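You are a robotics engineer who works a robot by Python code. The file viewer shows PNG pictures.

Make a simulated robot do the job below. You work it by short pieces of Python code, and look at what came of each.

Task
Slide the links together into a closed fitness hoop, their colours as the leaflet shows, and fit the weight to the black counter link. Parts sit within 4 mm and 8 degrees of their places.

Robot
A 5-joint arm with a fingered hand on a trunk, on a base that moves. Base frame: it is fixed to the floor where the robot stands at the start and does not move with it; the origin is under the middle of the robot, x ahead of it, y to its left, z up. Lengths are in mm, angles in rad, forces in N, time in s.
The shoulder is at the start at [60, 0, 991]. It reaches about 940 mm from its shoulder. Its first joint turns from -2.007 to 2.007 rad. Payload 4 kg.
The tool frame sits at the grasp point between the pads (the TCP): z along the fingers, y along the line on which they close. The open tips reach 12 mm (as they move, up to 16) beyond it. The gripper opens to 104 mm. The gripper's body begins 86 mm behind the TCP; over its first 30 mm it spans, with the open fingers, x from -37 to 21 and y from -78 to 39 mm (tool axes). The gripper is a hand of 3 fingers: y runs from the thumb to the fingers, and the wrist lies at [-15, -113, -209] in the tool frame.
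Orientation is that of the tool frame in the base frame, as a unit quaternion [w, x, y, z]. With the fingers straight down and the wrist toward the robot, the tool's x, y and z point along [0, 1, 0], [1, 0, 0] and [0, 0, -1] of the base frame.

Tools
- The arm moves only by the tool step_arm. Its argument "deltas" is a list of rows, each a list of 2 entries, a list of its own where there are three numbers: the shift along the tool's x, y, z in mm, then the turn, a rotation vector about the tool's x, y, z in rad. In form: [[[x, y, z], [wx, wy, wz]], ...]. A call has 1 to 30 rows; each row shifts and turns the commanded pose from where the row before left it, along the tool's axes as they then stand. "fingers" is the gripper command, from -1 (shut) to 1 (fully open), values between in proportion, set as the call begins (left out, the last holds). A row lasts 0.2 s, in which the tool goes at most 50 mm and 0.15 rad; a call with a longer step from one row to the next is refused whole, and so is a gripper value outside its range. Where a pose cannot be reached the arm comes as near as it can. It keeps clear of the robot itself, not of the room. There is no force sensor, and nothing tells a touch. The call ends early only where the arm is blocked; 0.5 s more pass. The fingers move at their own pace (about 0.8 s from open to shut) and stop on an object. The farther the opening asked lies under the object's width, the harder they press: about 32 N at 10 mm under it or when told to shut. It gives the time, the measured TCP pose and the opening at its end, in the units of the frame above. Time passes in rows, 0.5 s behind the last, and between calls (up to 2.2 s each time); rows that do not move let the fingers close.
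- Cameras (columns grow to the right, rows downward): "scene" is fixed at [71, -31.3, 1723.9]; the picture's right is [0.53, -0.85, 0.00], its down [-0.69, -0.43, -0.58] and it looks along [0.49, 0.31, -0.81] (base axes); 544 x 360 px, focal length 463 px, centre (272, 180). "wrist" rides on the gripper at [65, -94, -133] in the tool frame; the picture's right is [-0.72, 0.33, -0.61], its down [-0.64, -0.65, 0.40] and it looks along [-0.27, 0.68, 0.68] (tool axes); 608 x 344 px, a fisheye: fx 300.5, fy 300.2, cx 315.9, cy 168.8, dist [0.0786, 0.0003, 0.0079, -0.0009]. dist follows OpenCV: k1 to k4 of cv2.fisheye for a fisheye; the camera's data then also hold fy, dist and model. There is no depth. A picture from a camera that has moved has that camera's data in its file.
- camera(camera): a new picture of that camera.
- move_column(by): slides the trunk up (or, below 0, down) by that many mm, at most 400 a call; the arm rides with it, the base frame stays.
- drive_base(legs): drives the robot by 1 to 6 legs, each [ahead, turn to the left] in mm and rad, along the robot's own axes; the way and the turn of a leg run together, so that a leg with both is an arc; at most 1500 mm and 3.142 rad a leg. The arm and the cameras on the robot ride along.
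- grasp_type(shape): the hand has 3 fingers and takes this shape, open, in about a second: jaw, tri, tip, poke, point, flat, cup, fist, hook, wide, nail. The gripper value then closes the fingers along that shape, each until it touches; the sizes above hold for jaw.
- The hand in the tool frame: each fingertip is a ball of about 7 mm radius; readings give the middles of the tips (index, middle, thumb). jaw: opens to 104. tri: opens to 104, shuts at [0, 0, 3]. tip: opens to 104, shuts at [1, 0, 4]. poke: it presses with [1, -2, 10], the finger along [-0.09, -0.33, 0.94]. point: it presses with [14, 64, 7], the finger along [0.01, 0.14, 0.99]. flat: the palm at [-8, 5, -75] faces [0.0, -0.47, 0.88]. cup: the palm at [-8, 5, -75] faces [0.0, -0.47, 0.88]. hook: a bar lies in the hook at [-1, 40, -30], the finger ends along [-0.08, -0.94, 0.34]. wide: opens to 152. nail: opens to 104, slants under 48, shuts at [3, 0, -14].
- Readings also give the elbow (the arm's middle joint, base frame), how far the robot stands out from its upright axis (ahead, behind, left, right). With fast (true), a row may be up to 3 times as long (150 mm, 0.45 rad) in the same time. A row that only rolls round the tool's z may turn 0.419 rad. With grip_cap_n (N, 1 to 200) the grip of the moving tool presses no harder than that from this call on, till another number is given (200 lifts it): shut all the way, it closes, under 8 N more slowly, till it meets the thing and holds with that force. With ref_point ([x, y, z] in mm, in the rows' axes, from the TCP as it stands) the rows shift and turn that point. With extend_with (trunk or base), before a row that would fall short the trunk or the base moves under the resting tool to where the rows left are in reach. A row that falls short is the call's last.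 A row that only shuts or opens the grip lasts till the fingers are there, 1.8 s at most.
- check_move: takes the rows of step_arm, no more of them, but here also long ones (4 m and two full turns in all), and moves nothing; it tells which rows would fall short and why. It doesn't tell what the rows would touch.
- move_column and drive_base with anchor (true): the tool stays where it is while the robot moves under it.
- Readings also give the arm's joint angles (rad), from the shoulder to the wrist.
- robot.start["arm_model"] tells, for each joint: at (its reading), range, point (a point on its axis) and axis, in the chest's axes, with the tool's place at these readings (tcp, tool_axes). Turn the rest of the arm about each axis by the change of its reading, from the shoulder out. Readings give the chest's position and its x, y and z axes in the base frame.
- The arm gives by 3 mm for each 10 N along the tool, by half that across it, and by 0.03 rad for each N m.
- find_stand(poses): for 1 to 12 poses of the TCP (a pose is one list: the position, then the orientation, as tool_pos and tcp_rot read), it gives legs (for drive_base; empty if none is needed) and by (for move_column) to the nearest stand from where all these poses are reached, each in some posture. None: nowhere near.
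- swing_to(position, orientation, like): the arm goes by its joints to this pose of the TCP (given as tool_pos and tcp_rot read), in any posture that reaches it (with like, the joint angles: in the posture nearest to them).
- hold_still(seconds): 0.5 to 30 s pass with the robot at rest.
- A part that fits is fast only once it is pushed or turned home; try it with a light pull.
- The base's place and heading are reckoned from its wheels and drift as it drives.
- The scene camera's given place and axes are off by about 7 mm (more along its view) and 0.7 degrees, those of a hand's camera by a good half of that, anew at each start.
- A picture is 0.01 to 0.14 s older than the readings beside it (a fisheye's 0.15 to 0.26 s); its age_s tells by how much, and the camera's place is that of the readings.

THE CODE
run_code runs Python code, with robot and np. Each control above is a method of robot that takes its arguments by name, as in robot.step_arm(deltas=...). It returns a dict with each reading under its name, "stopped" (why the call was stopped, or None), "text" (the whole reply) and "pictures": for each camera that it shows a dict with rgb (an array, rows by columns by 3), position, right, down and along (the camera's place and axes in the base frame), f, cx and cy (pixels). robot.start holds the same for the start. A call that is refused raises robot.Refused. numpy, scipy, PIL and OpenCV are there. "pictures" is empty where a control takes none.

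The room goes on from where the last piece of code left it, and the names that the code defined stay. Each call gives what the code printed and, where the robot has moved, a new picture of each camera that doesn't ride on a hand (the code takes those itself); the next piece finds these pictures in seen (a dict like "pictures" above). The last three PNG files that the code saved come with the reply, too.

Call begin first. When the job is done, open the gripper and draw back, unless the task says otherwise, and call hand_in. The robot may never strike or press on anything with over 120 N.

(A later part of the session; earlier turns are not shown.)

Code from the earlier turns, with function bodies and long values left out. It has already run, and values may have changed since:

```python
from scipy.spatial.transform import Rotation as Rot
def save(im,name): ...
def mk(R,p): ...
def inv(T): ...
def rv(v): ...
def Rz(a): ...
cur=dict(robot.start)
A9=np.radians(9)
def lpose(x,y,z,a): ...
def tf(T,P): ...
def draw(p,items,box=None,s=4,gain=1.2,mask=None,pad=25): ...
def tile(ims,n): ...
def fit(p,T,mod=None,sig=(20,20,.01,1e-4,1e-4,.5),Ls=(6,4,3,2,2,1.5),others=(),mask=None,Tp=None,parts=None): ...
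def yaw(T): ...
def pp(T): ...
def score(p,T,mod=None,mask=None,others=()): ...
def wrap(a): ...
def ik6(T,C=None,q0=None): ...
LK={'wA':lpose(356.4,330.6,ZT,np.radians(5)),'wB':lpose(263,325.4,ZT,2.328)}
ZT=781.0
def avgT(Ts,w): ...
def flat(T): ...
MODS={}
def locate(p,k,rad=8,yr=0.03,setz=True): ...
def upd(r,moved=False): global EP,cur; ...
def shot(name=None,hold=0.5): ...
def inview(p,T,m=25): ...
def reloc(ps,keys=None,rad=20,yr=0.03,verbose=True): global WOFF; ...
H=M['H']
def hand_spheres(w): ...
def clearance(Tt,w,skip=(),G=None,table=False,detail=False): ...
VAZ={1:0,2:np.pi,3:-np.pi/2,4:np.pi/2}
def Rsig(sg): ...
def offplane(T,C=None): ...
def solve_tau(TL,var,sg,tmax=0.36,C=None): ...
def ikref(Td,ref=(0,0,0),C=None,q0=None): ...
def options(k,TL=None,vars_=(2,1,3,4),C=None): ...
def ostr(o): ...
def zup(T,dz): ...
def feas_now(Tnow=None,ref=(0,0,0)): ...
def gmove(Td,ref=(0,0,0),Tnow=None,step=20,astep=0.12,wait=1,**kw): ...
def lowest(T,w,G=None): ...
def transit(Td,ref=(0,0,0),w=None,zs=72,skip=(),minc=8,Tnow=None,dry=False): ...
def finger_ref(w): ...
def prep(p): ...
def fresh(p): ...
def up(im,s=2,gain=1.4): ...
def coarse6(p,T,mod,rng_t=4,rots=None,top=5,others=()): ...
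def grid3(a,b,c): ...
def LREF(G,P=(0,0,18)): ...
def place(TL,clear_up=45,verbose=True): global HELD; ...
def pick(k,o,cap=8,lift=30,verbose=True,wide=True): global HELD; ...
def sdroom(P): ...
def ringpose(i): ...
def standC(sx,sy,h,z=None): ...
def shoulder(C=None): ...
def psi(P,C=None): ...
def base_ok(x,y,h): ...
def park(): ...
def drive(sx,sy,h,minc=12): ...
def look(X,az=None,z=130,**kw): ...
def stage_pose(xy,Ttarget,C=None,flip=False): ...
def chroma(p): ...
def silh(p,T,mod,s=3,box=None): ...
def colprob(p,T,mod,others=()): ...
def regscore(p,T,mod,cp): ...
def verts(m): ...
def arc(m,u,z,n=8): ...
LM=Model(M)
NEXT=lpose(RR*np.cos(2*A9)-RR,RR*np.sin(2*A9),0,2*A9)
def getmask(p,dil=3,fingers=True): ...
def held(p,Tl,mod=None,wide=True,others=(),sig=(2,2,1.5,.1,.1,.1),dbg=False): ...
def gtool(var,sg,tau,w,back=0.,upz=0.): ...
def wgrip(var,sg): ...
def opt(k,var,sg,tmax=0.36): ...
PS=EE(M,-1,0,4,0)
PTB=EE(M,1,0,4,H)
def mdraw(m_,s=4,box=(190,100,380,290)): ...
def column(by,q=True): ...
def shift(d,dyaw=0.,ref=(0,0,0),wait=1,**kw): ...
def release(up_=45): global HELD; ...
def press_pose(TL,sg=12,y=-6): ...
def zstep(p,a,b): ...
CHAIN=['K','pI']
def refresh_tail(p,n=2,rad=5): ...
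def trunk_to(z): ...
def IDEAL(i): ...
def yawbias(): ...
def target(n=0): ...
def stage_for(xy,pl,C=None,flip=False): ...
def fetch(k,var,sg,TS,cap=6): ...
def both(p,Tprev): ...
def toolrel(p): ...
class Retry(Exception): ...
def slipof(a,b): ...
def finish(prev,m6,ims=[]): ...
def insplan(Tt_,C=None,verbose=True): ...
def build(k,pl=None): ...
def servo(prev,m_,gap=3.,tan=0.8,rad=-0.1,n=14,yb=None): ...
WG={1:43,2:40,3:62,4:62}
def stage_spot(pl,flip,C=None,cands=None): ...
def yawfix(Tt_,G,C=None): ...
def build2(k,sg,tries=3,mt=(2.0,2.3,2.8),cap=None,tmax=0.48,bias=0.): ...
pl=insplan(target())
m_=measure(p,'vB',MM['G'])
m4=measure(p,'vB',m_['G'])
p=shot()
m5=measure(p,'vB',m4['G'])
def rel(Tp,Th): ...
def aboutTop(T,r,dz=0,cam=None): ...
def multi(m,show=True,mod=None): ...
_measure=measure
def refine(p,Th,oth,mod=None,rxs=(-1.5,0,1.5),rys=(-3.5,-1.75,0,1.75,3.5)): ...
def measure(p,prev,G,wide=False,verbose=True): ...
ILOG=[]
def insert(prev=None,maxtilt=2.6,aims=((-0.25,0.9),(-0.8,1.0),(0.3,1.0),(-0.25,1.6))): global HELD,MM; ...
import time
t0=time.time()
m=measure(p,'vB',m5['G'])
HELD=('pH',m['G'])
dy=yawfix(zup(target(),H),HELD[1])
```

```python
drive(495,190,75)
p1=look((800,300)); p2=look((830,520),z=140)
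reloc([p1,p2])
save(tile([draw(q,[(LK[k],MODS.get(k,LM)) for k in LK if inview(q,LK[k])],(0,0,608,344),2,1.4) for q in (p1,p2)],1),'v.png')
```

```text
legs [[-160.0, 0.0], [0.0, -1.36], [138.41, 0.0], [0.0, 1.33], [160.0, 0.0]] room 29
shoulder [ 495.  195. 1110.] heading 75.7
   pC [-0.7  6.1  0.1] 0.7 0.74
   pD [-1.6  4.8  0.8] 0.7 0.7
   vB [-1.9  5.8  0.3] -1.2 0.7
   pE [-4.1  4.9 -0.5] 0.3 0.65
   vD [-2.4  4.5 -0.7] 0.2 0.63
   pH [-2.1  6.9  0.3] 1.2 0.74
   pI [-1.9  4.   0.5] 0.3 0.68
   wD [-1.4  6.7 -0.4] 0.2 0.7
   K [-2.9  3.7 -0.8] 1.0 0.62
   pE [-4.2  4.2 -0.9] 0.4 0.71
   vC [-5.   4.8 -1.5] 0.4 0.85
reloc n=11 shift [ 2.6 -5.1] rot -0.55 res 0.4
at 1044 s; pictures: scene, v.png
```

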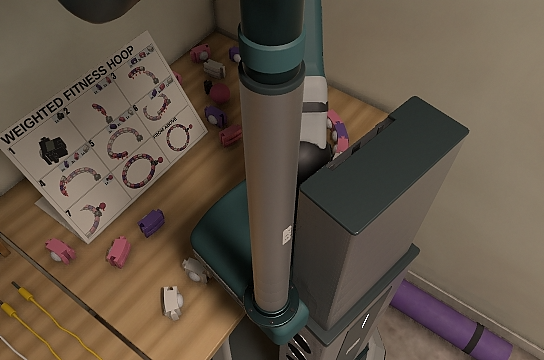

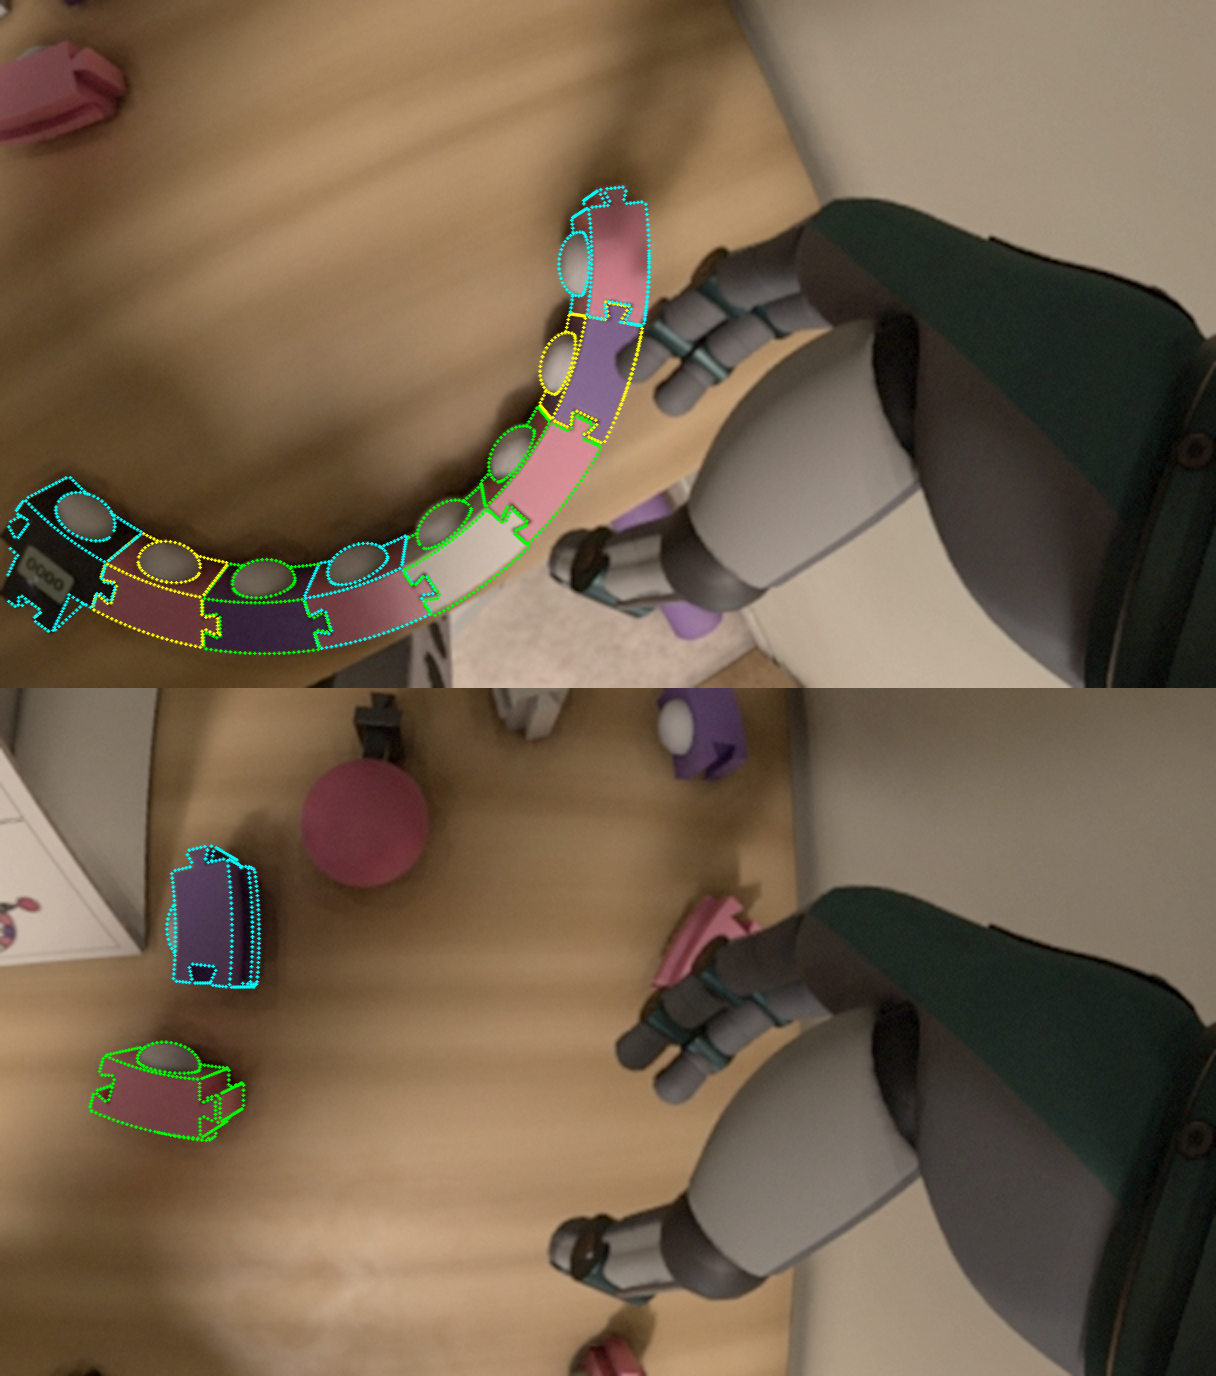

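```python
p3=look((880,680),z=140)
for k in ['wC','vE','pF','pJ','pG']:
    if inview(p3,LK[k]):
        T,inf=locate(p3,k,rad=10,yr=0.1)
        if inf['sc']>0.55: LK[k]=flat(T)
save(draw(p3,[(LK[k],LM) for k in LK if inview(p3,LK[k])],(0,0,608,344),2,1.4),'v.png')
def without(ks,f):
    sv={k:LK.pop(k) for k in ks}
    try: return f()
    finally: LK.update(sv)
for k,ks in [('wC',[]),('wC',['vE']),('vE',[]),('vE',['pG']),('vE',['wC','pG']),('pG',[]),('pF',['wC','vE','pJ']),('pJ',[])]:
    print(k,'without',ks,without(ks,lambda:[ostr(o) for o in options(k) if o['c']>-8]))
```

```text
wC [880.3 687.7 782.0 | yaw -175.7 tilt 0.0 -0.1] sc 0.81 inl 0.78 n 199
pF [918.7 763.6 782.3 | yaw 64.2 tilt 0.0 -0.0] sc 0.77 inl 0.88 n 226
pJ [781.2 767.0 781.0 | yaw -1.6 tilt 0.0 0.0] sc 0.87 inl 0.9 n 238
pG [961.3 532.4 781.1 | yaw 141.9 tilt -0.0 0.0] sc 0.85 inl 0.86 n 125
wC without [] ['V2 s24 t13 e0.0 c-3(vE) ro0.8', 'V2 s15 t21 e1.8 c1(vE) ro0.9', 'V2 s27 t10 e0.0 c-5(vE) ro0.8', 'V1 s27 t13 e0.0 c5(W) ro-2.2', 'V3 s16 t-19 e0.3 c9(pF) ro-0.8']
wC without ['vE'] ['V2 s24 t13 e0.0 c27(pF) ro0.8', 'V2 s15 t21 e1.8 c25(W) ro0.9', 'V2 s27 t10 e0.0 c27(pF) ro0.8', 'V1 s27 t13 e0.0 c5(W) ro-2.2', 'V3 s16 t-19 e0.3 c9(pF) ro-0.8']
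vE without [] ['V1 s24 t9 e0.0 c-4(room) ro0.6', 'V1 s15 t15 e0.1 c8(room) ro0.6']
vE without ['pG'] ['V1 s24 t9 e0.0 c-4(room) ro0.6', 'V1 s15 t15 e0.1 c8(room) ro0.6']
vE without ['wC', 'pG'] ['V1 s24 t9 e0.0 c-4(room) ro0.6', 'V1 s15 t15 e0.1 c8(room) ro0.6']
pG without [] ['V3 s16 t-6 e0.1 c28(room) ro-0.3', 'V3 s8 t-9 e0.2 c33(room) ro-0.3']
pF without ['wC', 'vE', 'pJ'] ['V1 s15 t-5 e0.0 c-3(room) ro-0.2']
pJ without [] ['V1 s24 t21 e2.2 c24(room) ro1.1', 'V1 s27 t19 e0.1 c28(room) ro1.1']
at 1047 s; pictures: scene, v.png
```

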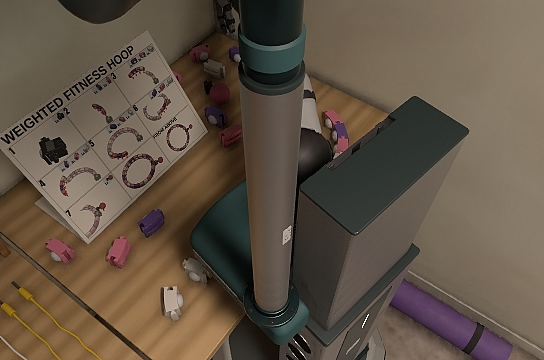

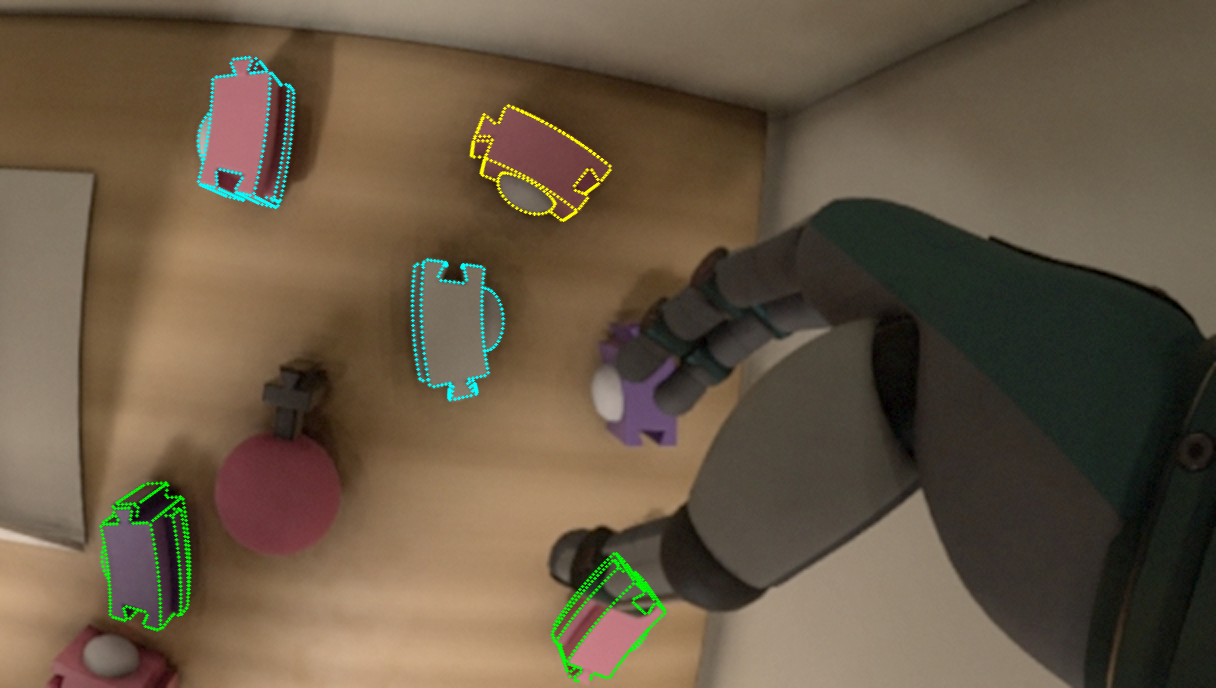

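```python
pl10=insplan(target(2)); TS=stage_for((715,400),pl10,flip=True); TS=lpose(715,400,ZT,yaw(TS)-np.radians(3)); print(pp(TS))
o=opt('vE',1,15); w=o['wg']+9; print(o,[clearance(zup(LK['vE']@gtool(1,o['sg'],o['tau'],w,4.5,u),0),w,('vE',),detail=True) for u in (0,7,42)])
fetch('vE',1,15,TS)
```

```text
plan sg 26 tau 3.1 off 0.0 e 0.0 True True [ 0.71  0.79  1.79  0.82 -2.93] clear 46 pG
[715.0 400.0 781.0 | yaw 30.0 tilt 0.0 0.0]
{'var': 1, 'sg': np.float64(0.2617993877991494), 'tau': np.float64(0.26997401021898976), 'off': np.float64(0.0), 'wg': np.float64(40.64879233169137)} [(np.float64(5.826214279990268), 'room'), (np.float64(5.826214279990268), 'room'), (np.float64(5.826214279990268), 'room')]
fetch vE tau 15.5 off 0.0
Traceback (most recent call last):
  File "code104", line 3, in <module>
    fetch('vE',1,15,TS)
    ~~~~~^^^^^^^^^^^^^^
  File "code73", line 31, in fetch
    pick(k,o,cap=cap,verbose=False); F,q,e,ok=ikref(TS@inv(HELD[1]),LREF(HELD[1])); print(' set-down tilt %.1f'%e,ok,clearance(F,cur['grip_width']+18,(k,),HELD[1],detail=True))
    ~~~~^^^^^^^^^^^^^^^^^^^^^^^^^^^
  File "code55", line 22, in pick
    transit(g(LK[k],w,4.5,42),finger_ref(w),w=w,skip=(k,),zs=72 if np.linalg.norm(est()[:2,3]-LK[k][:2,3])>30 else 40)
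    ~~~~~~~^^^^^^^^^^^^^^^^^^^^^^^^^^^^^^^^^^^^^^^^^^^^^^^^^^^^^^^^^^^^^^^^^^^^^^^^^^^^^^^^^^^^^^^^^^^^^^^^^^^^^^^^^^^
  File "code51", line 40, in transit
    else: raise Exception('no transit %s'%(bad,))
          ^^^^^^^^^^^^^^^^^^^^^^^^^^^^^^^^^^^^^^^
Exception: no transit (np.float64(5.240154092178955), 'room')
at 1047 s; pictures: none, as the robot has not moved
```

```python
for sg in (15,12,9,6):
    o=opt('vE',1,sg,0.45); w=o['wg']+9; T=LK['vE']@gtool(1,o['sg'],o['tau'],w,4.5,0); S=hand_spheres(w); d=sdroom(tf(T,S[:,:3]))-S[:,3]
    print(sg,'tau %.1f wg %.1f'%(np.degrees(o['tau']),o['wg']),clearance(T,w,('vE',),detail=True),S[d.argmin()],ikref(T)[1].round(2))
```

```text
15 tau 15.5 wg 40.6 (np.float64(5.826215130160449), 'room') [ -8.7    52.592 -33.804   9.5  ] [0.59 1.01 1.38 0.28 0.64]
12 tau 17.9 wg 39.9 (np.float64(7.030343573563869), 'room') [ -8.7    52.401 -33.749   9.5  ] [0.59 0.99 1.45 0.17 0.65]
9 tau 20.6 wg 39.3 (np.float64(8.30589784626477), 'room') [ -8.7    52.253 -33.706   9.5  ] [0.59 0.98 1.51 0.05 0.67]
6 tau 23.4 wg 38.9 (np.float64(9.648788397530438), 'room') [ -8.7    52.145 -33.675   9.5  ] [ 0.59  0.98  1.57 -0.07  0.7 ]
at 1047 s; pictures: none, as the robot has not moved
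```

```python
_transit=transit; MINC=8
def transit(*a,**k):
    k.setdefault('minc',MINC); return _transit(*a,**k)
MINC=4.5
try: fetch('vE',1,12,TS)
finally: MINC=8
```

```text
fetch vE tau 17.9 off 0.0
vE [972.2 656.1 781.9 | yaw 7.3 tilt -0.0 -0.0] sc 0.8 inl 0.76 n 140
vE [972.8 656.1 781.9 | yaw 8.0 tilt -0.0 -0.0] sc 0.72 inl 0.77 n 129
vE [973.1 656.3 781.2 | yaw 8.0 tilt -0.0 0.0] sc 0.71 inl 0.72 n 123
 held [973.3 654.7 812.7 | yaw 9.8 tilt -1.4 -4.7] 0.72 [[23.5, 9.6, 11.3], [21.8, -6.8, 4.9], [-27.5, -0.2, 22.7]] 36.1 [[8.4, 25.8, 3.1], [-9.2, 25.3, 3.9], [0.1, -26.7, 3.4]]
 set-down tilt 14.3 False (np.float64(36.41216212058351), 'pE')
Traceback (most recent call last):
  File "code106", line 5, in <module>
    try: fetch('vE',1,12,TS)
         ~~~~~^^^^^^^^^^^^^^
  File "code73", line 33, in fetch
    place(TS)
    ~~~~~^^^^
  File "code55", line 6, in place
    F,q,e,ok=ikref(TL@inv(G),ref); assert ok,q
                                          ^^
AssertionError: [ 0.627  0.533  2.623 -0.417  0.23 ]
at 1057 s; pictures: scene, pick.png
```

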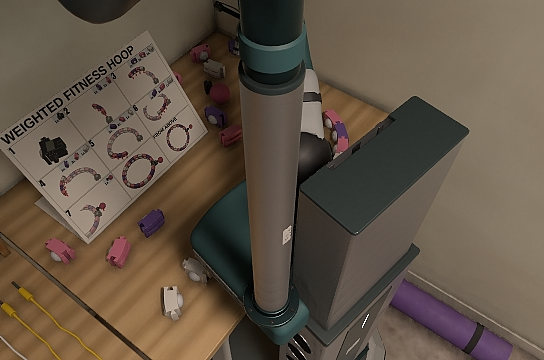

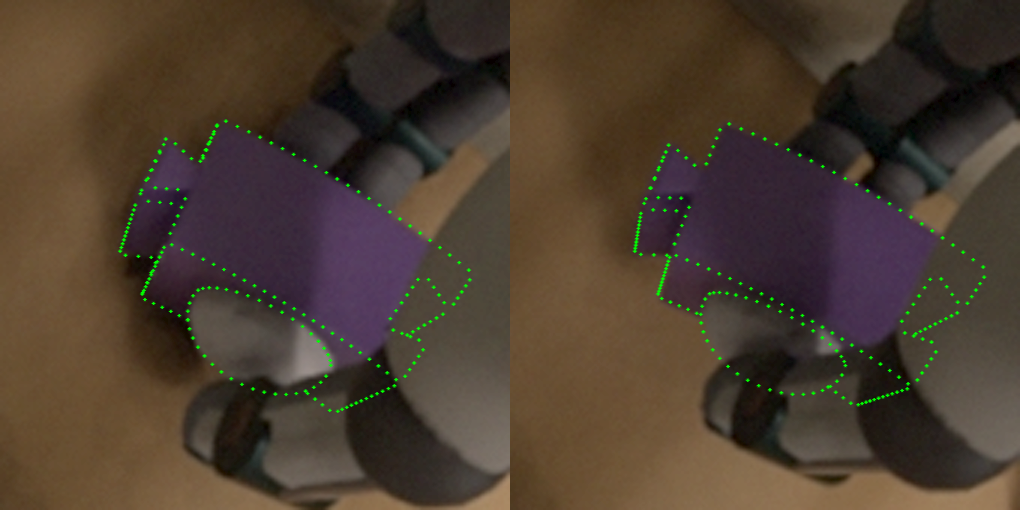

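```python
def spots(pl,cands,flips=(True,False),extra=(),dyaw=0.):
    k,G=HELD; out=[]
    for xy in cands:
        for fl in flips:
            try: TS=stage_for(xy,pl,None,fl)
            except Exception: continue
            TS=lpose(*xy,ZT,yaw(TS)+dyaw)
            F,q,e,ok=ikref(TS@inv(G),LREF(G))
            if not ok or not ikref(zup(TS,100)@inv(G),LREF(G))[3]: continue
            c1=clearance(F,cur['grip_width']+18,(k,),G)
            T=TS@gtool(2,np.radians(pl['sg']),pl['tau'],52,5); F2,q2,e2,ok2=ikref(T)
            if not ok2 or not ikref(zup(T,90))[3]: continue
            c2=clearance(T,52,(k,)); c3=min([np.linalg.norm(np.array(xy)-np.array(x))-75 for x in extra]+[99])
            out.append((min(c1,c2,c3),e,e2,xy,fl,TS,q[4],q2[4]))
    out.sort(key=lambda o:-(min(o[0],45)-o[1]*1.0-o[2]*3)); return out
GRID=[(x,y) for x in range(680,860,25) for y in range(320,500,25)]
S_=spots(pl10,GRID,extra=[(810,350),target(0)[:2,3],target(1)[:2,3],target(2)[:2,3]])
for o in S_[:10]: print('c %.0f tilt %.1f e2 %.1f'%o[:3],o[3:5],'roll %.2f %.2f'%o[6:])
```

```text
c 39 tilt 6.0 e2 0.0 ((705, 395), False) roll -2.58 0.28
c 24 tilt 6.7 e2 0.0 ((730, 420), False) roll -2.60 0.28
c 24 tilt 7.5 e2 0.0 ((780, 445), False) roll -2.63 0.28
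c 21 tilt 6.4 e2 0.0 ((705, 420), False) roll -2.59 0.28
c 18 tilt 7.2 e2 0.0 ((755, 445), False) roll -2.62 0.28
c 17 tilt 6.4 e2 0.0 ((730, 395), False) roll -2.59 0.28
c 18 tilt 7.9 e2 0.0 ((805, 470), False) roll -2.65 0.28
c 25 tilt 14.8 e2 0.0 ((780, 445), True) roll 0.21 -2.86
c 14 tilt 7.0 e2 0.0 ((755, 420), False) roll -2.61 0.28
c 12 tilt 7.7 e2 0.0 ((805, 445), False) roll -2.64 0.28
at 1057 s; pictures: none, as the robot has not moved
```

```python
place(S_[0][5])
pl=insplan(target())
o=opt('wC',2,24); pick('wC',o,cap=6,verbose=False)
S_=spots(pl,GRID,extra=[target(0)[:2,3]])
for o in S_[:6]: print('c %.0f tilt %.1f e2 %.1f'%o[:3],o[3:5],'roll %.2f %.2f'%o[6:])
```

```text
Traceback (most recent call last):
  File "code108", line 1, in <module>
    place(S_[0][5])
    ~~~~~^^^^^^^^^^
  File "code55", line 8, in place
    transit(zup(Td,7),ref); p=shot(hold=0)
    ~~~~~~~^^^^^^^^^^^^^^^
  File "code106", line 3, in transit
    k.setdefault('minc',MINC); return _transit(*a,**k)
                                      ~~~~~~~~^^^^^^^^
  File "code51", line 40, in transit
    else: raise Exception('no transit %s'%(bad,))
          ^^^^^^^^^^^^^^^^^^^^^^^^^^^^^^^^^^^^^^^
Exception: no transit path out of range 1 [0.442 0.36  2.221 1.028 3.577]
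at 1057 s; pictures: none, as the robot has not moved
```

```python
_ik6=ik6
def ik6(T,C=None,q0=None):
    q,a,b=_ik6(T,C,q0)
    if q0 is not None and (a>5 or not (q[2]>0)): 
        q2,a2,b2=_ik6(T,C,None)
        if a2<a-1 or q[2]<=0: q,a,b=q2,a2,b2
    q=q.copy(); q[4]=wrap(q[4]); return q,a,b
place(S_[0][5])
pl=insplan(target())
o=opt('wC',2,24); pick('wC',o,cap=6,verbose=False)
S_=spots(pl,GRID,extra=[target(0)[:2,3]])
for o in S_[:6]: print('c %.0f tilt %.1f e2 %.1f'%o[:3],o[3:5],'roll %.2f %.2f'%o[6:])
```

```text
vE [703.8 394.5 780.6 | yaw -155.5 tilt -0.0 0.0] sc 0.82 inl 0.72 n 197
 placed, tilt at set-down 6.0, off [-1.2 -0.5] 0.9
plan sg 26 tau 11.6 off 0.0 e 0.0 True True [ 0.88  0.79  1.82  0.85 -2.45] clear 41 room
wC [879.8 686.6 783.1 | yaw -175.9 tilt -0.0 -0.0] sc 0.81 inl 0.7 n 139
wC [880.5 686.9 782.4 | yaw -176.1 tilt -0.0 -0.1] sc 0.75 inl 0.64 n 122
wC [881.2 686.8 780.3 | yaw -176.4 tilt 0.0 -0.0] sc 0.71 inl 0.71 n 119
 held [879.0 686.5 811.3 | yaw -175.0 tilt -0.4 -2.6] 0.67 [[-26.4, -9.2, 12.8], [-27.2, 9.1, 9.7], [19.0, 2.6, 29.3]] 34.6 [[9.2, 23.9, 4.2], [-9.4, 24.5, 3.0], [0.7, -25.1, 3.6]]
c 55 tilt 2.9 e2 0.0 ((805, 445), False) roll 0.85 0.82
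c 48 tilt 2.9 e2 0.0 ((805, 420), False) roll 0.85 0.82
c 56 tilt 2.9 e2 0.0 ((830, 445), False) roll 0.85 0.82
c 47 tilt 2.9 e2 0.0 ((830, 470), False) roll 0.85 0.82
c 44 tilt 2.9 e2 0.0 ((855, 445), False) roll 0.85 0.82
c 44 tilt 2.9 e2 0.0 ((855, 445), True) roll -2.29 -2.32
at 1085 s; pictures: scene, pick.png
```

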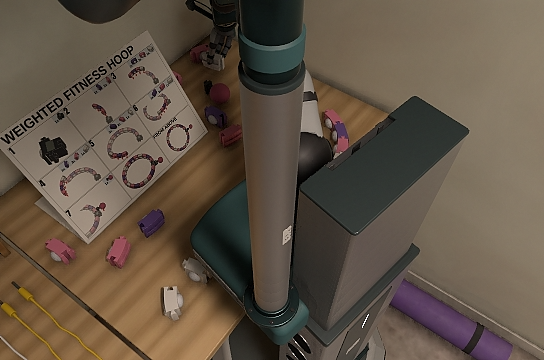

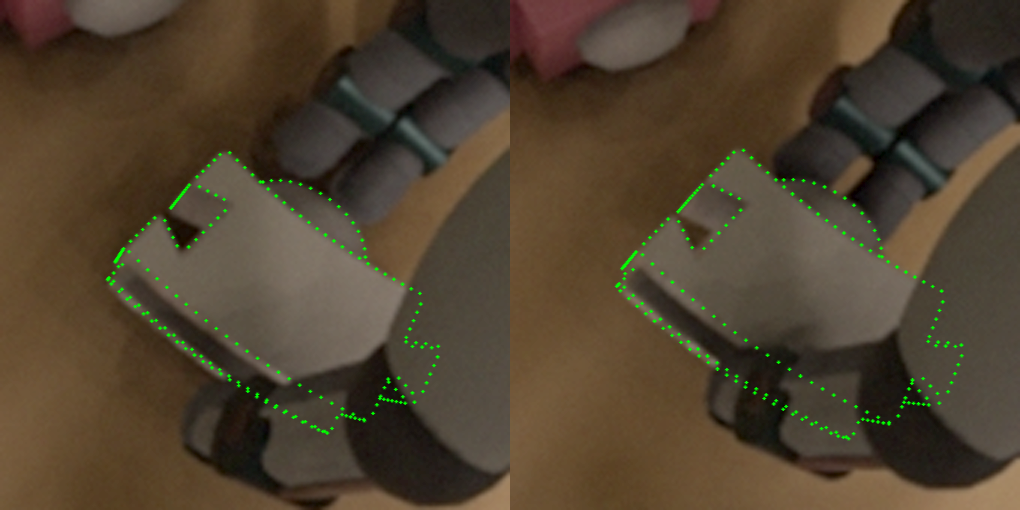

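```python
def direct(mt=2.3,cap=9):
    global HELD
    k,G=HELD; Tt_=zup(target(),H+9); e=ikref(Tt_@inv(G),tf(G,PS)[0])[2]; print('direct tilt %.1f yawfix %.1f'%(e,np.degrees(yawfix(Tt_,G))))
    return e
e=direct()
if e<2.5:
    upd(robot.step_arm(deltas=[[[0,0,0],[0,0,0]]]*4,grip_cap_n=9))
    try: insert(maxtilt=2.3)
    except Retry as ex: print('retry',ex)
```

```text
direct tilt 0.2 yawfix 0.5
 insert tilt 0.2 True q [ 0.88  0.71  1.81  0.97 -2.43] clear 36 room
  slot-tab: rad -0.35 tan 0.13 up 7.77 | tilt 1.9 -1.0 yaw 0.3 | prev 881.4 287.3 -31.3 0.85 | held 0.84 | w 34.7 | old [-0.6 -0.2  7.6]
  slot-tab: rad 0.49 tan 0.75 up 7.44 | tilt 0.6 0.1 yaw -0.0 | prev 881.6 287.3 -31.2 0.84 | held 0.84 | w 34.7 | old [-0.1  0.8  7.1]
  slot-tab: rad -0.30 tan 0.56 up 2.47 | tilt -0.9 -0.2 yaw -0.4 | prev 881.4 287.2 -31.1 0.82 | held 0.83 | w 34.7 | old [-0.9  1.3  2.1]
  slot-tab: rad -0.01 tan 0.33 up -2.93 | tilt 0.1 -0.0 yaw -2.8 | prev 881.2 288.0 -30.1 0.86 | held 0.84 | w 34.3 | old [-0.2  0.3 -3. ]
   slip 0.9 rot 1.1
  slot-tab: rad -0.24 tan 0.77 up -6.04 | tilt 0.0 0.2 yaw -1.8 | prev 881.1 287.2 -30.5 0.84 | held 0.84 | w 34.2 | old [-0.2  0.4 -5.7]
   slip 1.1 rot 1.0
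  slot-tab: rad 0.27 tan 0.35 up -10.45 | tilt -0.4 -0.4 yaw -1.4 | prev 881.7 287.6 -30.6 0.86 | held 0.84 | w 34.2 | old [ -0.2   0.7 -10.8]
   slip 0.5 rot 0.5
  slot-tab: rad 0.70 tan 0.42 up -19.01 | tilt -0.3 -0.6 yaw -0.9 | prev 881.2 287.4 -30.8 0.87 | held 0.84 | w 34.2 | old [  0.2   0.3 -19.7]
   slip 0.4 rot 0.7
  slot-tab: rad 0.76 tan 0.81 up -36.03 | tilt 0.5 -0.8 yaw -1.0 | prev 880.3 287.5 -30.5 0.88 | held 0.81 | w 34.2 | old [  0.2   0.8 -36.8]
 joint pH-wC [-0.3 -0.4 0.0 | yaw -0.4 tilt 0.0 0.0] z 0.9 | vs ideal [-0.8 0.4 0.0 | yaw 0.6 tilt 0.0 0.0]
at 1105 s; pictures: scene, ins.png
```

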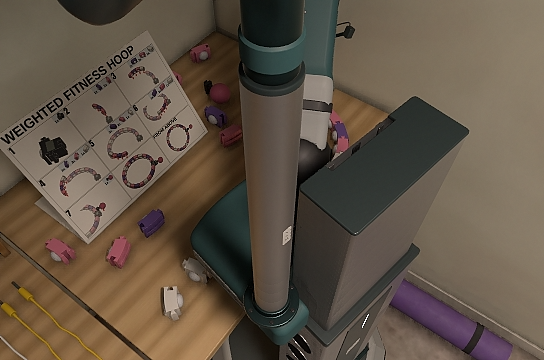

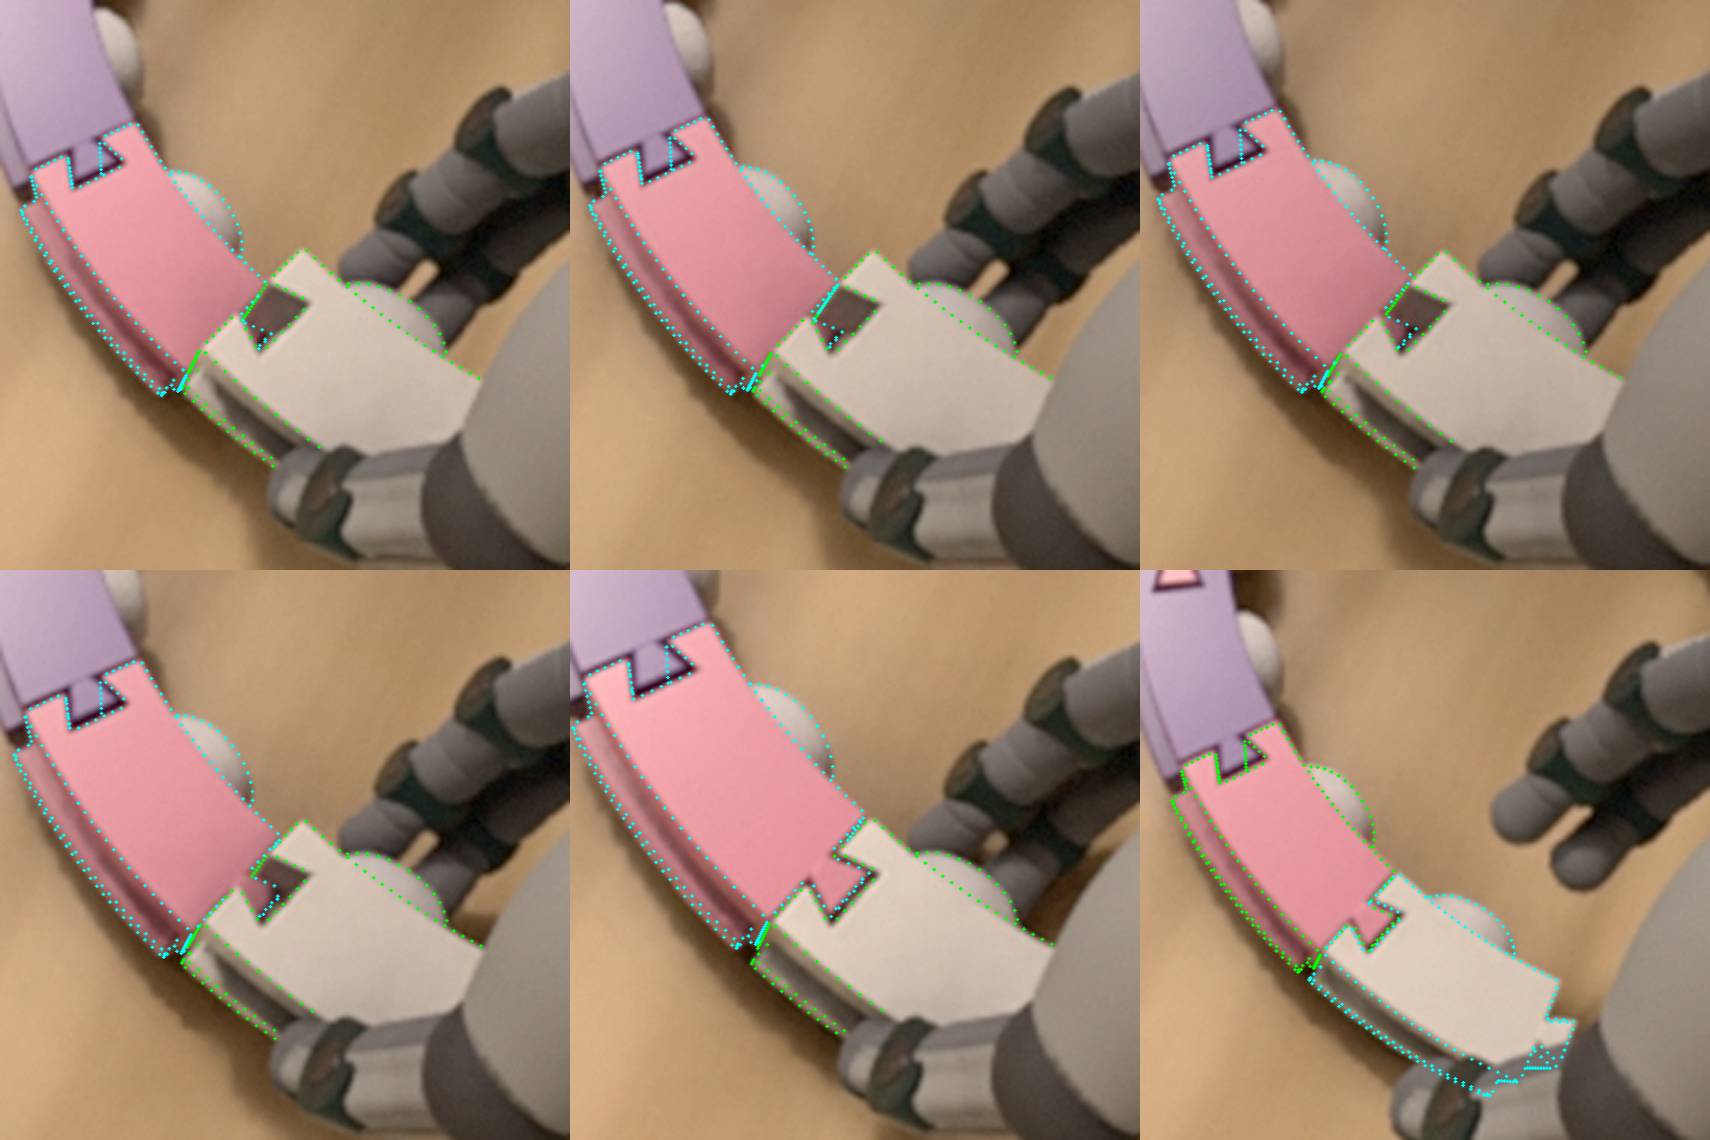

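```python
pl=insplan(target())
o=opt('pG',3,16); print(o, VAZ, WG)
pick('pG',o,cap=6,verbose=True)
S_=spots(pl,GRID,extra=[target(0)[:2,3]])
for o in S_[:6]: print('c %.0f tilt %.1f e2 %.1f'%o[:3],o[3:5],'roll %.2f %.2f'%o[6:])
```

```text
plan sg 26 tau 6.9 off 0.0 e 0.0 True True [ 0.79  0.8   1.79  0.83 -2.69] clear 57 room
{'var': 3, 'sg': np.float64(0.2792526803190927), 'tau': np.float64(-0.10988898429572477), 'off': np.float64(0.0), 'wg': np.float64(61.32492854220246)} {1: 0, 2: 3.141592653589793, 3: -1.5707963267948966, 4: 1.5707963267948966} {1: 43, 2: 40, 3: 62, 4: 62}
pG [961.2 531.2 781.7 | yaw 141.9 tilt -0.0 0.0] sc 0.82 inl 0.79 n 244
pG [961.3 531.1 781.3 | yaw 141.5 tilt -0.0 0.0] sc 0.71 inl 0.73 n 204
pG [961.9 531.9 781.2 | yaw 142.7 tilt -0.0 0.0] sc 0.67 inl 0.61 n 177
 pre [[5.4, -36.5, 10.1], [-11.0, -36.6, 11.3], [1.7, 45.2, 35.5]] 69.1
 held [959.9 530.6 812.4 | yaw 142.9 tilt 0.9 1.3] 0.7 [[4.5, -32.7, 9.6], [-13.2, -29.7, 11.2], [-2.1, 39.6, 30.1]] 58.2 [[9.0, 37.1, 3.4], [-8.8, 34.3, 4.2], [0.2, -37.8, 3.2]]
c 40 tilt 14.0 e2 0.0 ((805, 445), False) roll -0.93 0.57
c 43 tilt 18.1 e2 0.0 ((855, 495), True) roll 1.95 -2.57
c 32 tilt 14.2 e2 0.0 ((830, 470), False) roll -0.94 0.57
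c 30 tilt 13.9 e2 0.0 ((805, 420), False) roll -0.93 0.57
c 29 tilt 14.1 e2 0.0 ((805, 470), False) roll -0.94 0.57
c 33 tilt 18.3 e2 0.0 ((830, 470), True) roll 1.93 -2.57
at 1118 s; pictures: scene, pick.png
```

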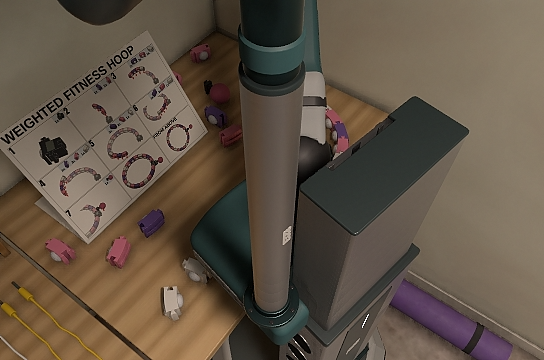

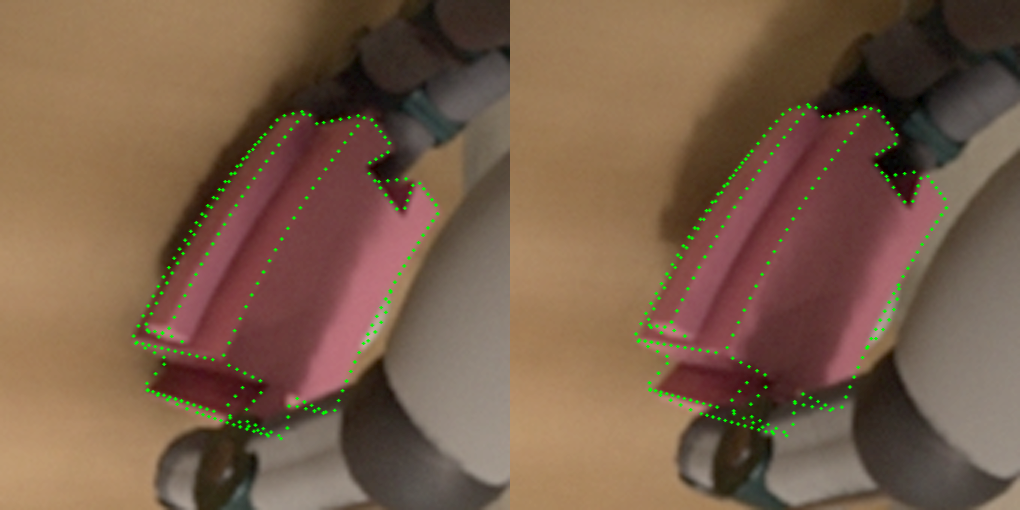

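```python
place(S_[0][5])
build2('pG',26,tries=3,cap=9)
```

```text
pG [803.6 443.3 782.0 | yaw 178.2 tilt -0.0 0.0] sc 0.81 inl 0.86 n 233
 placed, tilt at set-down 14.0, off [-1.4 -1.7] -4.2
build pG staged yaw 178.2 tau 8.0 off 0.0
pG [804.3 442.9 781.8 | yaw 178.1 tilt -0.0 -0.1] sc 0.72 inl 0.78 n 201
pG [804.3 442.5 780.3 | yaw 178.1 tilt -0.0 0.0] sc 0.68 inl 0.76 n 161
pG [804.6 443.0 780.0 | yaw 178.1 tilt 0.0 0.0] sc 0.71 inl 0.8 n 152
 held [803.8 442.7 810.9 | yaw 178.5 tilt -0.6 -3.2] 0.72 [[-26.1, -9.4, 13.3], [-25.4, 7.2, 12.5], [18.6, 3.4, 33.5]] 33.5 [[8.7, 25.8, 4.9], [-7.9, 24.5, 4.0], [-1.1, -23.9, 2.1]]
  yawfix -2.0
 insert tilt 0.6 True q [ 0.8   0.69  1.8   0.93 -2.69] clear 42 pH
  slot-tab: rad 2.27 tan 0.78 up 8.26 | tilt -0.6 -1.3 yaw 1.7 | prev 900.6 335.3 -13.5 0.84 | held 0.83 | w 34.8 | old [1.2 1.1 7.9]
  slot-tab: rad -0.34 tan 0.88 up 3.51 | tilt -0.3 -2.9 yaw -1.5 | prev 900.9 335.7 -13.6 0.85 | held 0.84 | w 34.7 | old [-1.1  1.   2.8]
  slot-tab: rad -0.38 tan 1.03 up -3.38 | tilt -0.2 -2.6 yaw -1.7 | prev 901.0 335.1 -13.5 0.85 | held 0.84 | w 34.7 | old [-0.5  1.  -3.4]
   slip 0.3 rot 0.4
  slot-tab: rad -0.54 tan 0.52 up -6.41 | tilt -0.6 -2.4 yaw -1.5 | prev 900.7 335.7 -13.6 0.84 | held 0.85 | w 35.4 | old [-0.6  0.8 -6.5]
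   slip 0.4 rot 0.6
  slot-tab: rad 0.02 tan 0.28 up -10.11 | tilt -0.5 -2.2 yaw -1.8 | prev 900.9 335.5 -13.4 0.84 | held 0.87 | w 35.8 | old [ -0.3   0.4 -10.8]
   slip 0.9 rot 0.7
  slot-tab: rad 0.40 tan 0.10 up -19.48 | tilt -0.6 -2.0 yaw -1.4 | prev 900.2 336.4 -13.6 0.83 | held 0.88 | w 35.8 | old [  0.    0.2 -20.1]
   slip 1.7 rot 0.9
  slot-tab: rad -1.51 tan 0.91 up -39.96 | tilt 1.6 0.7 yaw -0.6 | prev 900.8 336.7 -13.6 0.85 | held 0.92 | w 35.3 | old [  0.4   0.  -37.7]
 joint wC-pG [-0.1 -0.5 0.0 | yaw 0.5 tilt 0.0 0.0] z 1.3 | vs ideal [-0.2 1.8 0.0 | yaw 0.8 tilt 0.0 0.0]
at 1156 s; pictures: scene, pick.png, ins.png
```

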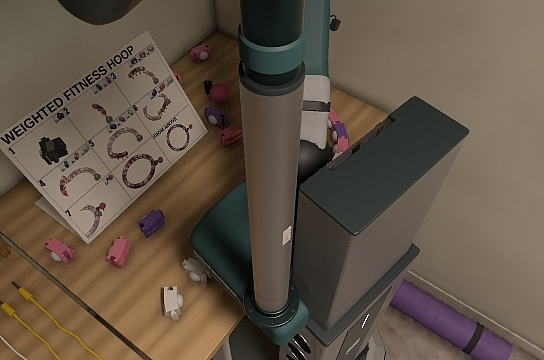

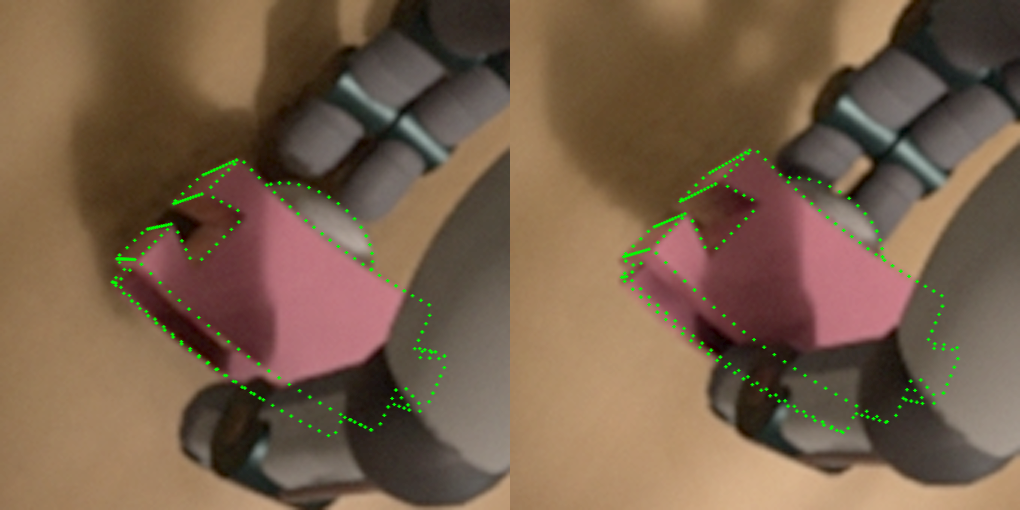

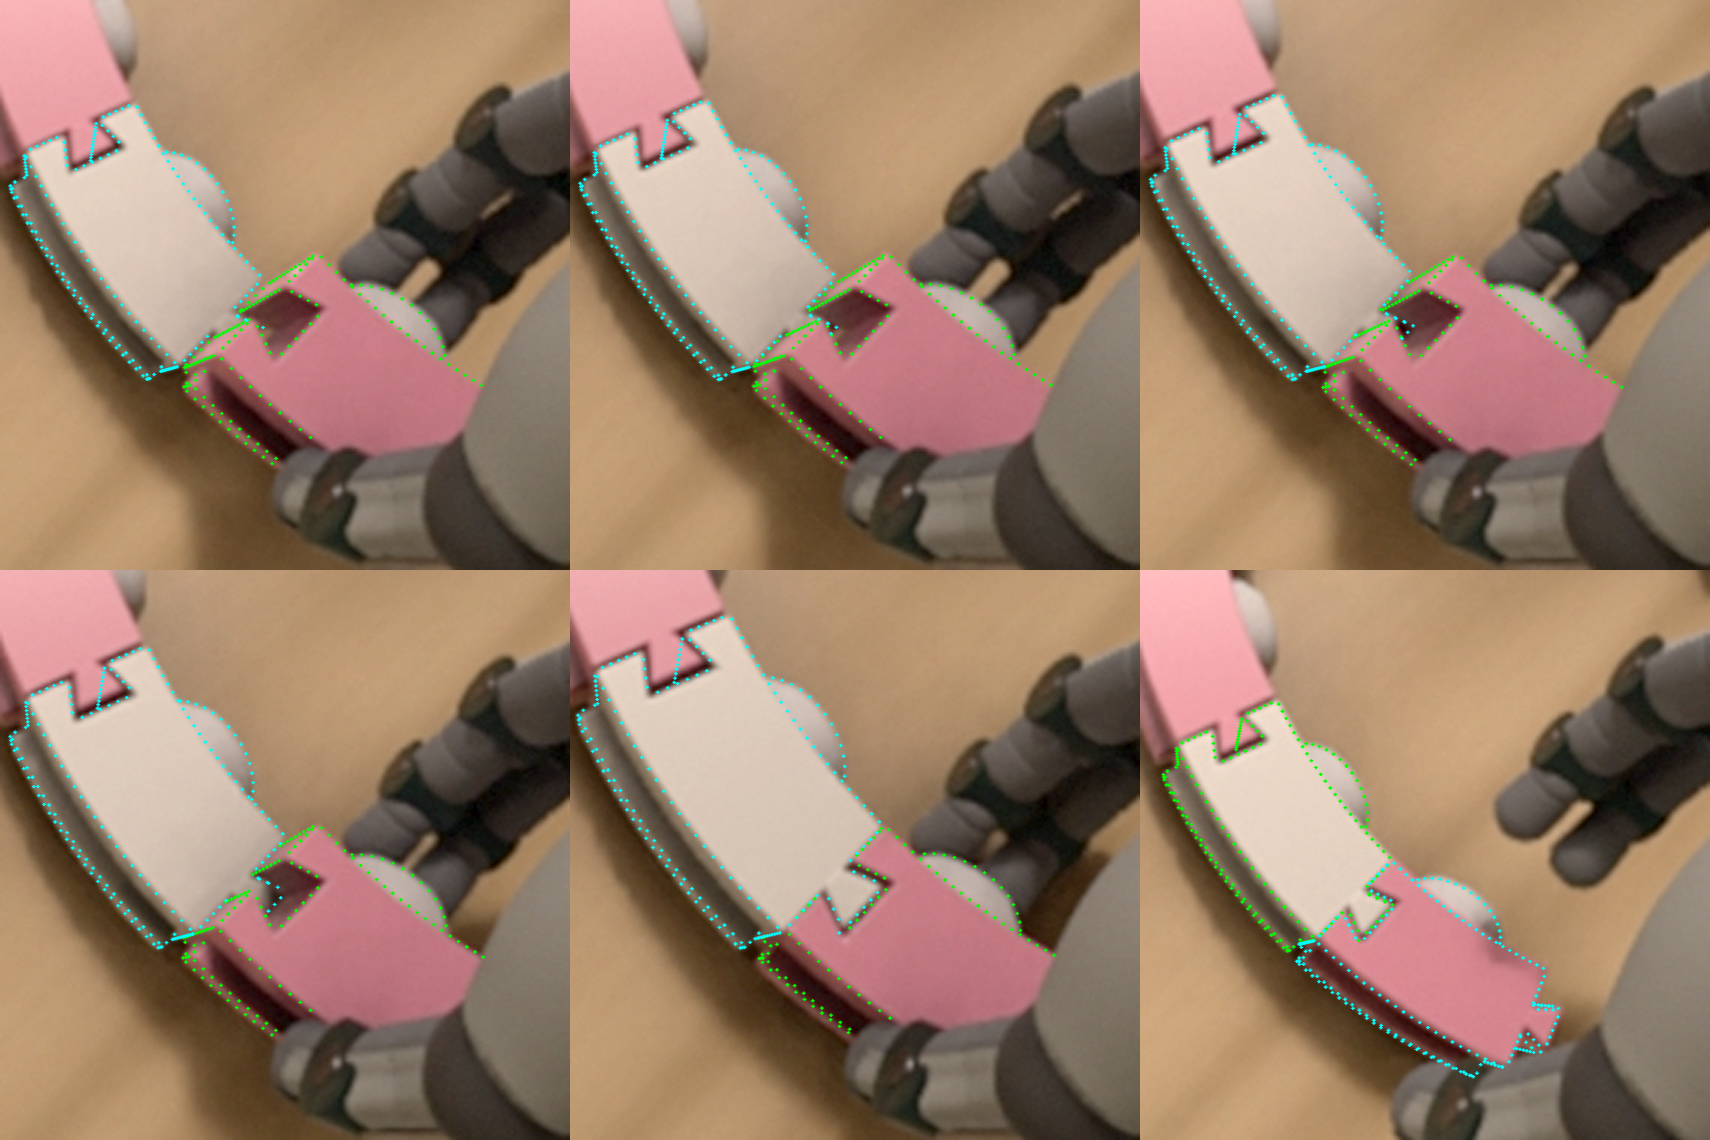

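```python
pl=insplan(target())
build2('vE',26,tries=3,cap=9)
```

```text
plan sg 26 tau 3.2 off 0.0 e 0.0 True True [ 0.71  0.8   1.78  0.82 -2.92] clear 62 room
build vE staged yaw -155.5 tau 3.0 off 0.0
vE [703.6 395.0 781.2 | yaw -155.3 tilt -0.0 0.0] sc 0.72 inl 0.83 n 208
vE [704.2 394.6 780.1 | yaw -155.3 tilt -0.0 0.1] sc 0.69 inl 0.76 n 163
vE [704.5 394.4 780.2 | yaw -154.9 tilt -0.0 0.0] sc 0.71 inl 0.78 n 155
 held [704.3 393.5 810.1 | yaw -155.1 tilt 0.9 -3.0] 0.7 [[-26.0, -9.6, 13.1], [-26.4, 8.0, 12.7], [19.0, 0.7, 33.1]] 34.6 [[8.4, 25.2, 4.0], [-9.2, 25.2, 3.2], [-0.4, -24.3, 2.7]]
  yawfix -2.6
 insert tilt 0.7 True q [ 0.71  0.69  1.8   0.91 -2.93] clear 42 wC
  slot-tab: rad 2.51 tan 0.58 up 9.83 | tilt -1.5 -2.7 yaw 0.6 | prev 905.0 387.7 4.5 0.86 | held 0.84 | w 34.0 | old [ 2.4  0.5 10.6]
restage tilt 2.3 want -161.0 cmd -161.0
Traceback (most recent call last):
  File "code113", line 2, in <module>
    build2('vE',26,tries=3,cap=9)
    ~~~~~~^^^^^^^^^^^^^^^^^^^^^^^
  File "code90", line 18, in build2
    print('restage',ex,'want %.1f cmd %.1f'%(np.degrees(want),np.degrees(cmd))); place(lpose(*T0_[:2,3],ZT,cmd)); bias=wrap(yaw(LK[k])-cmd)
                                                                                 ~~~~~^^^^^^^^^^^^^^^^^^^^^^^^^^
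  File "code55", line 6, in place
    F,q,e,ok=ikref(TL@inv(G),ref); assert ok,q
                                          ^^
AssertionError: [ 0.634  0.497  2.578 -0.211  0.365]
at 1177 s; pictures: scene, pick.png
```

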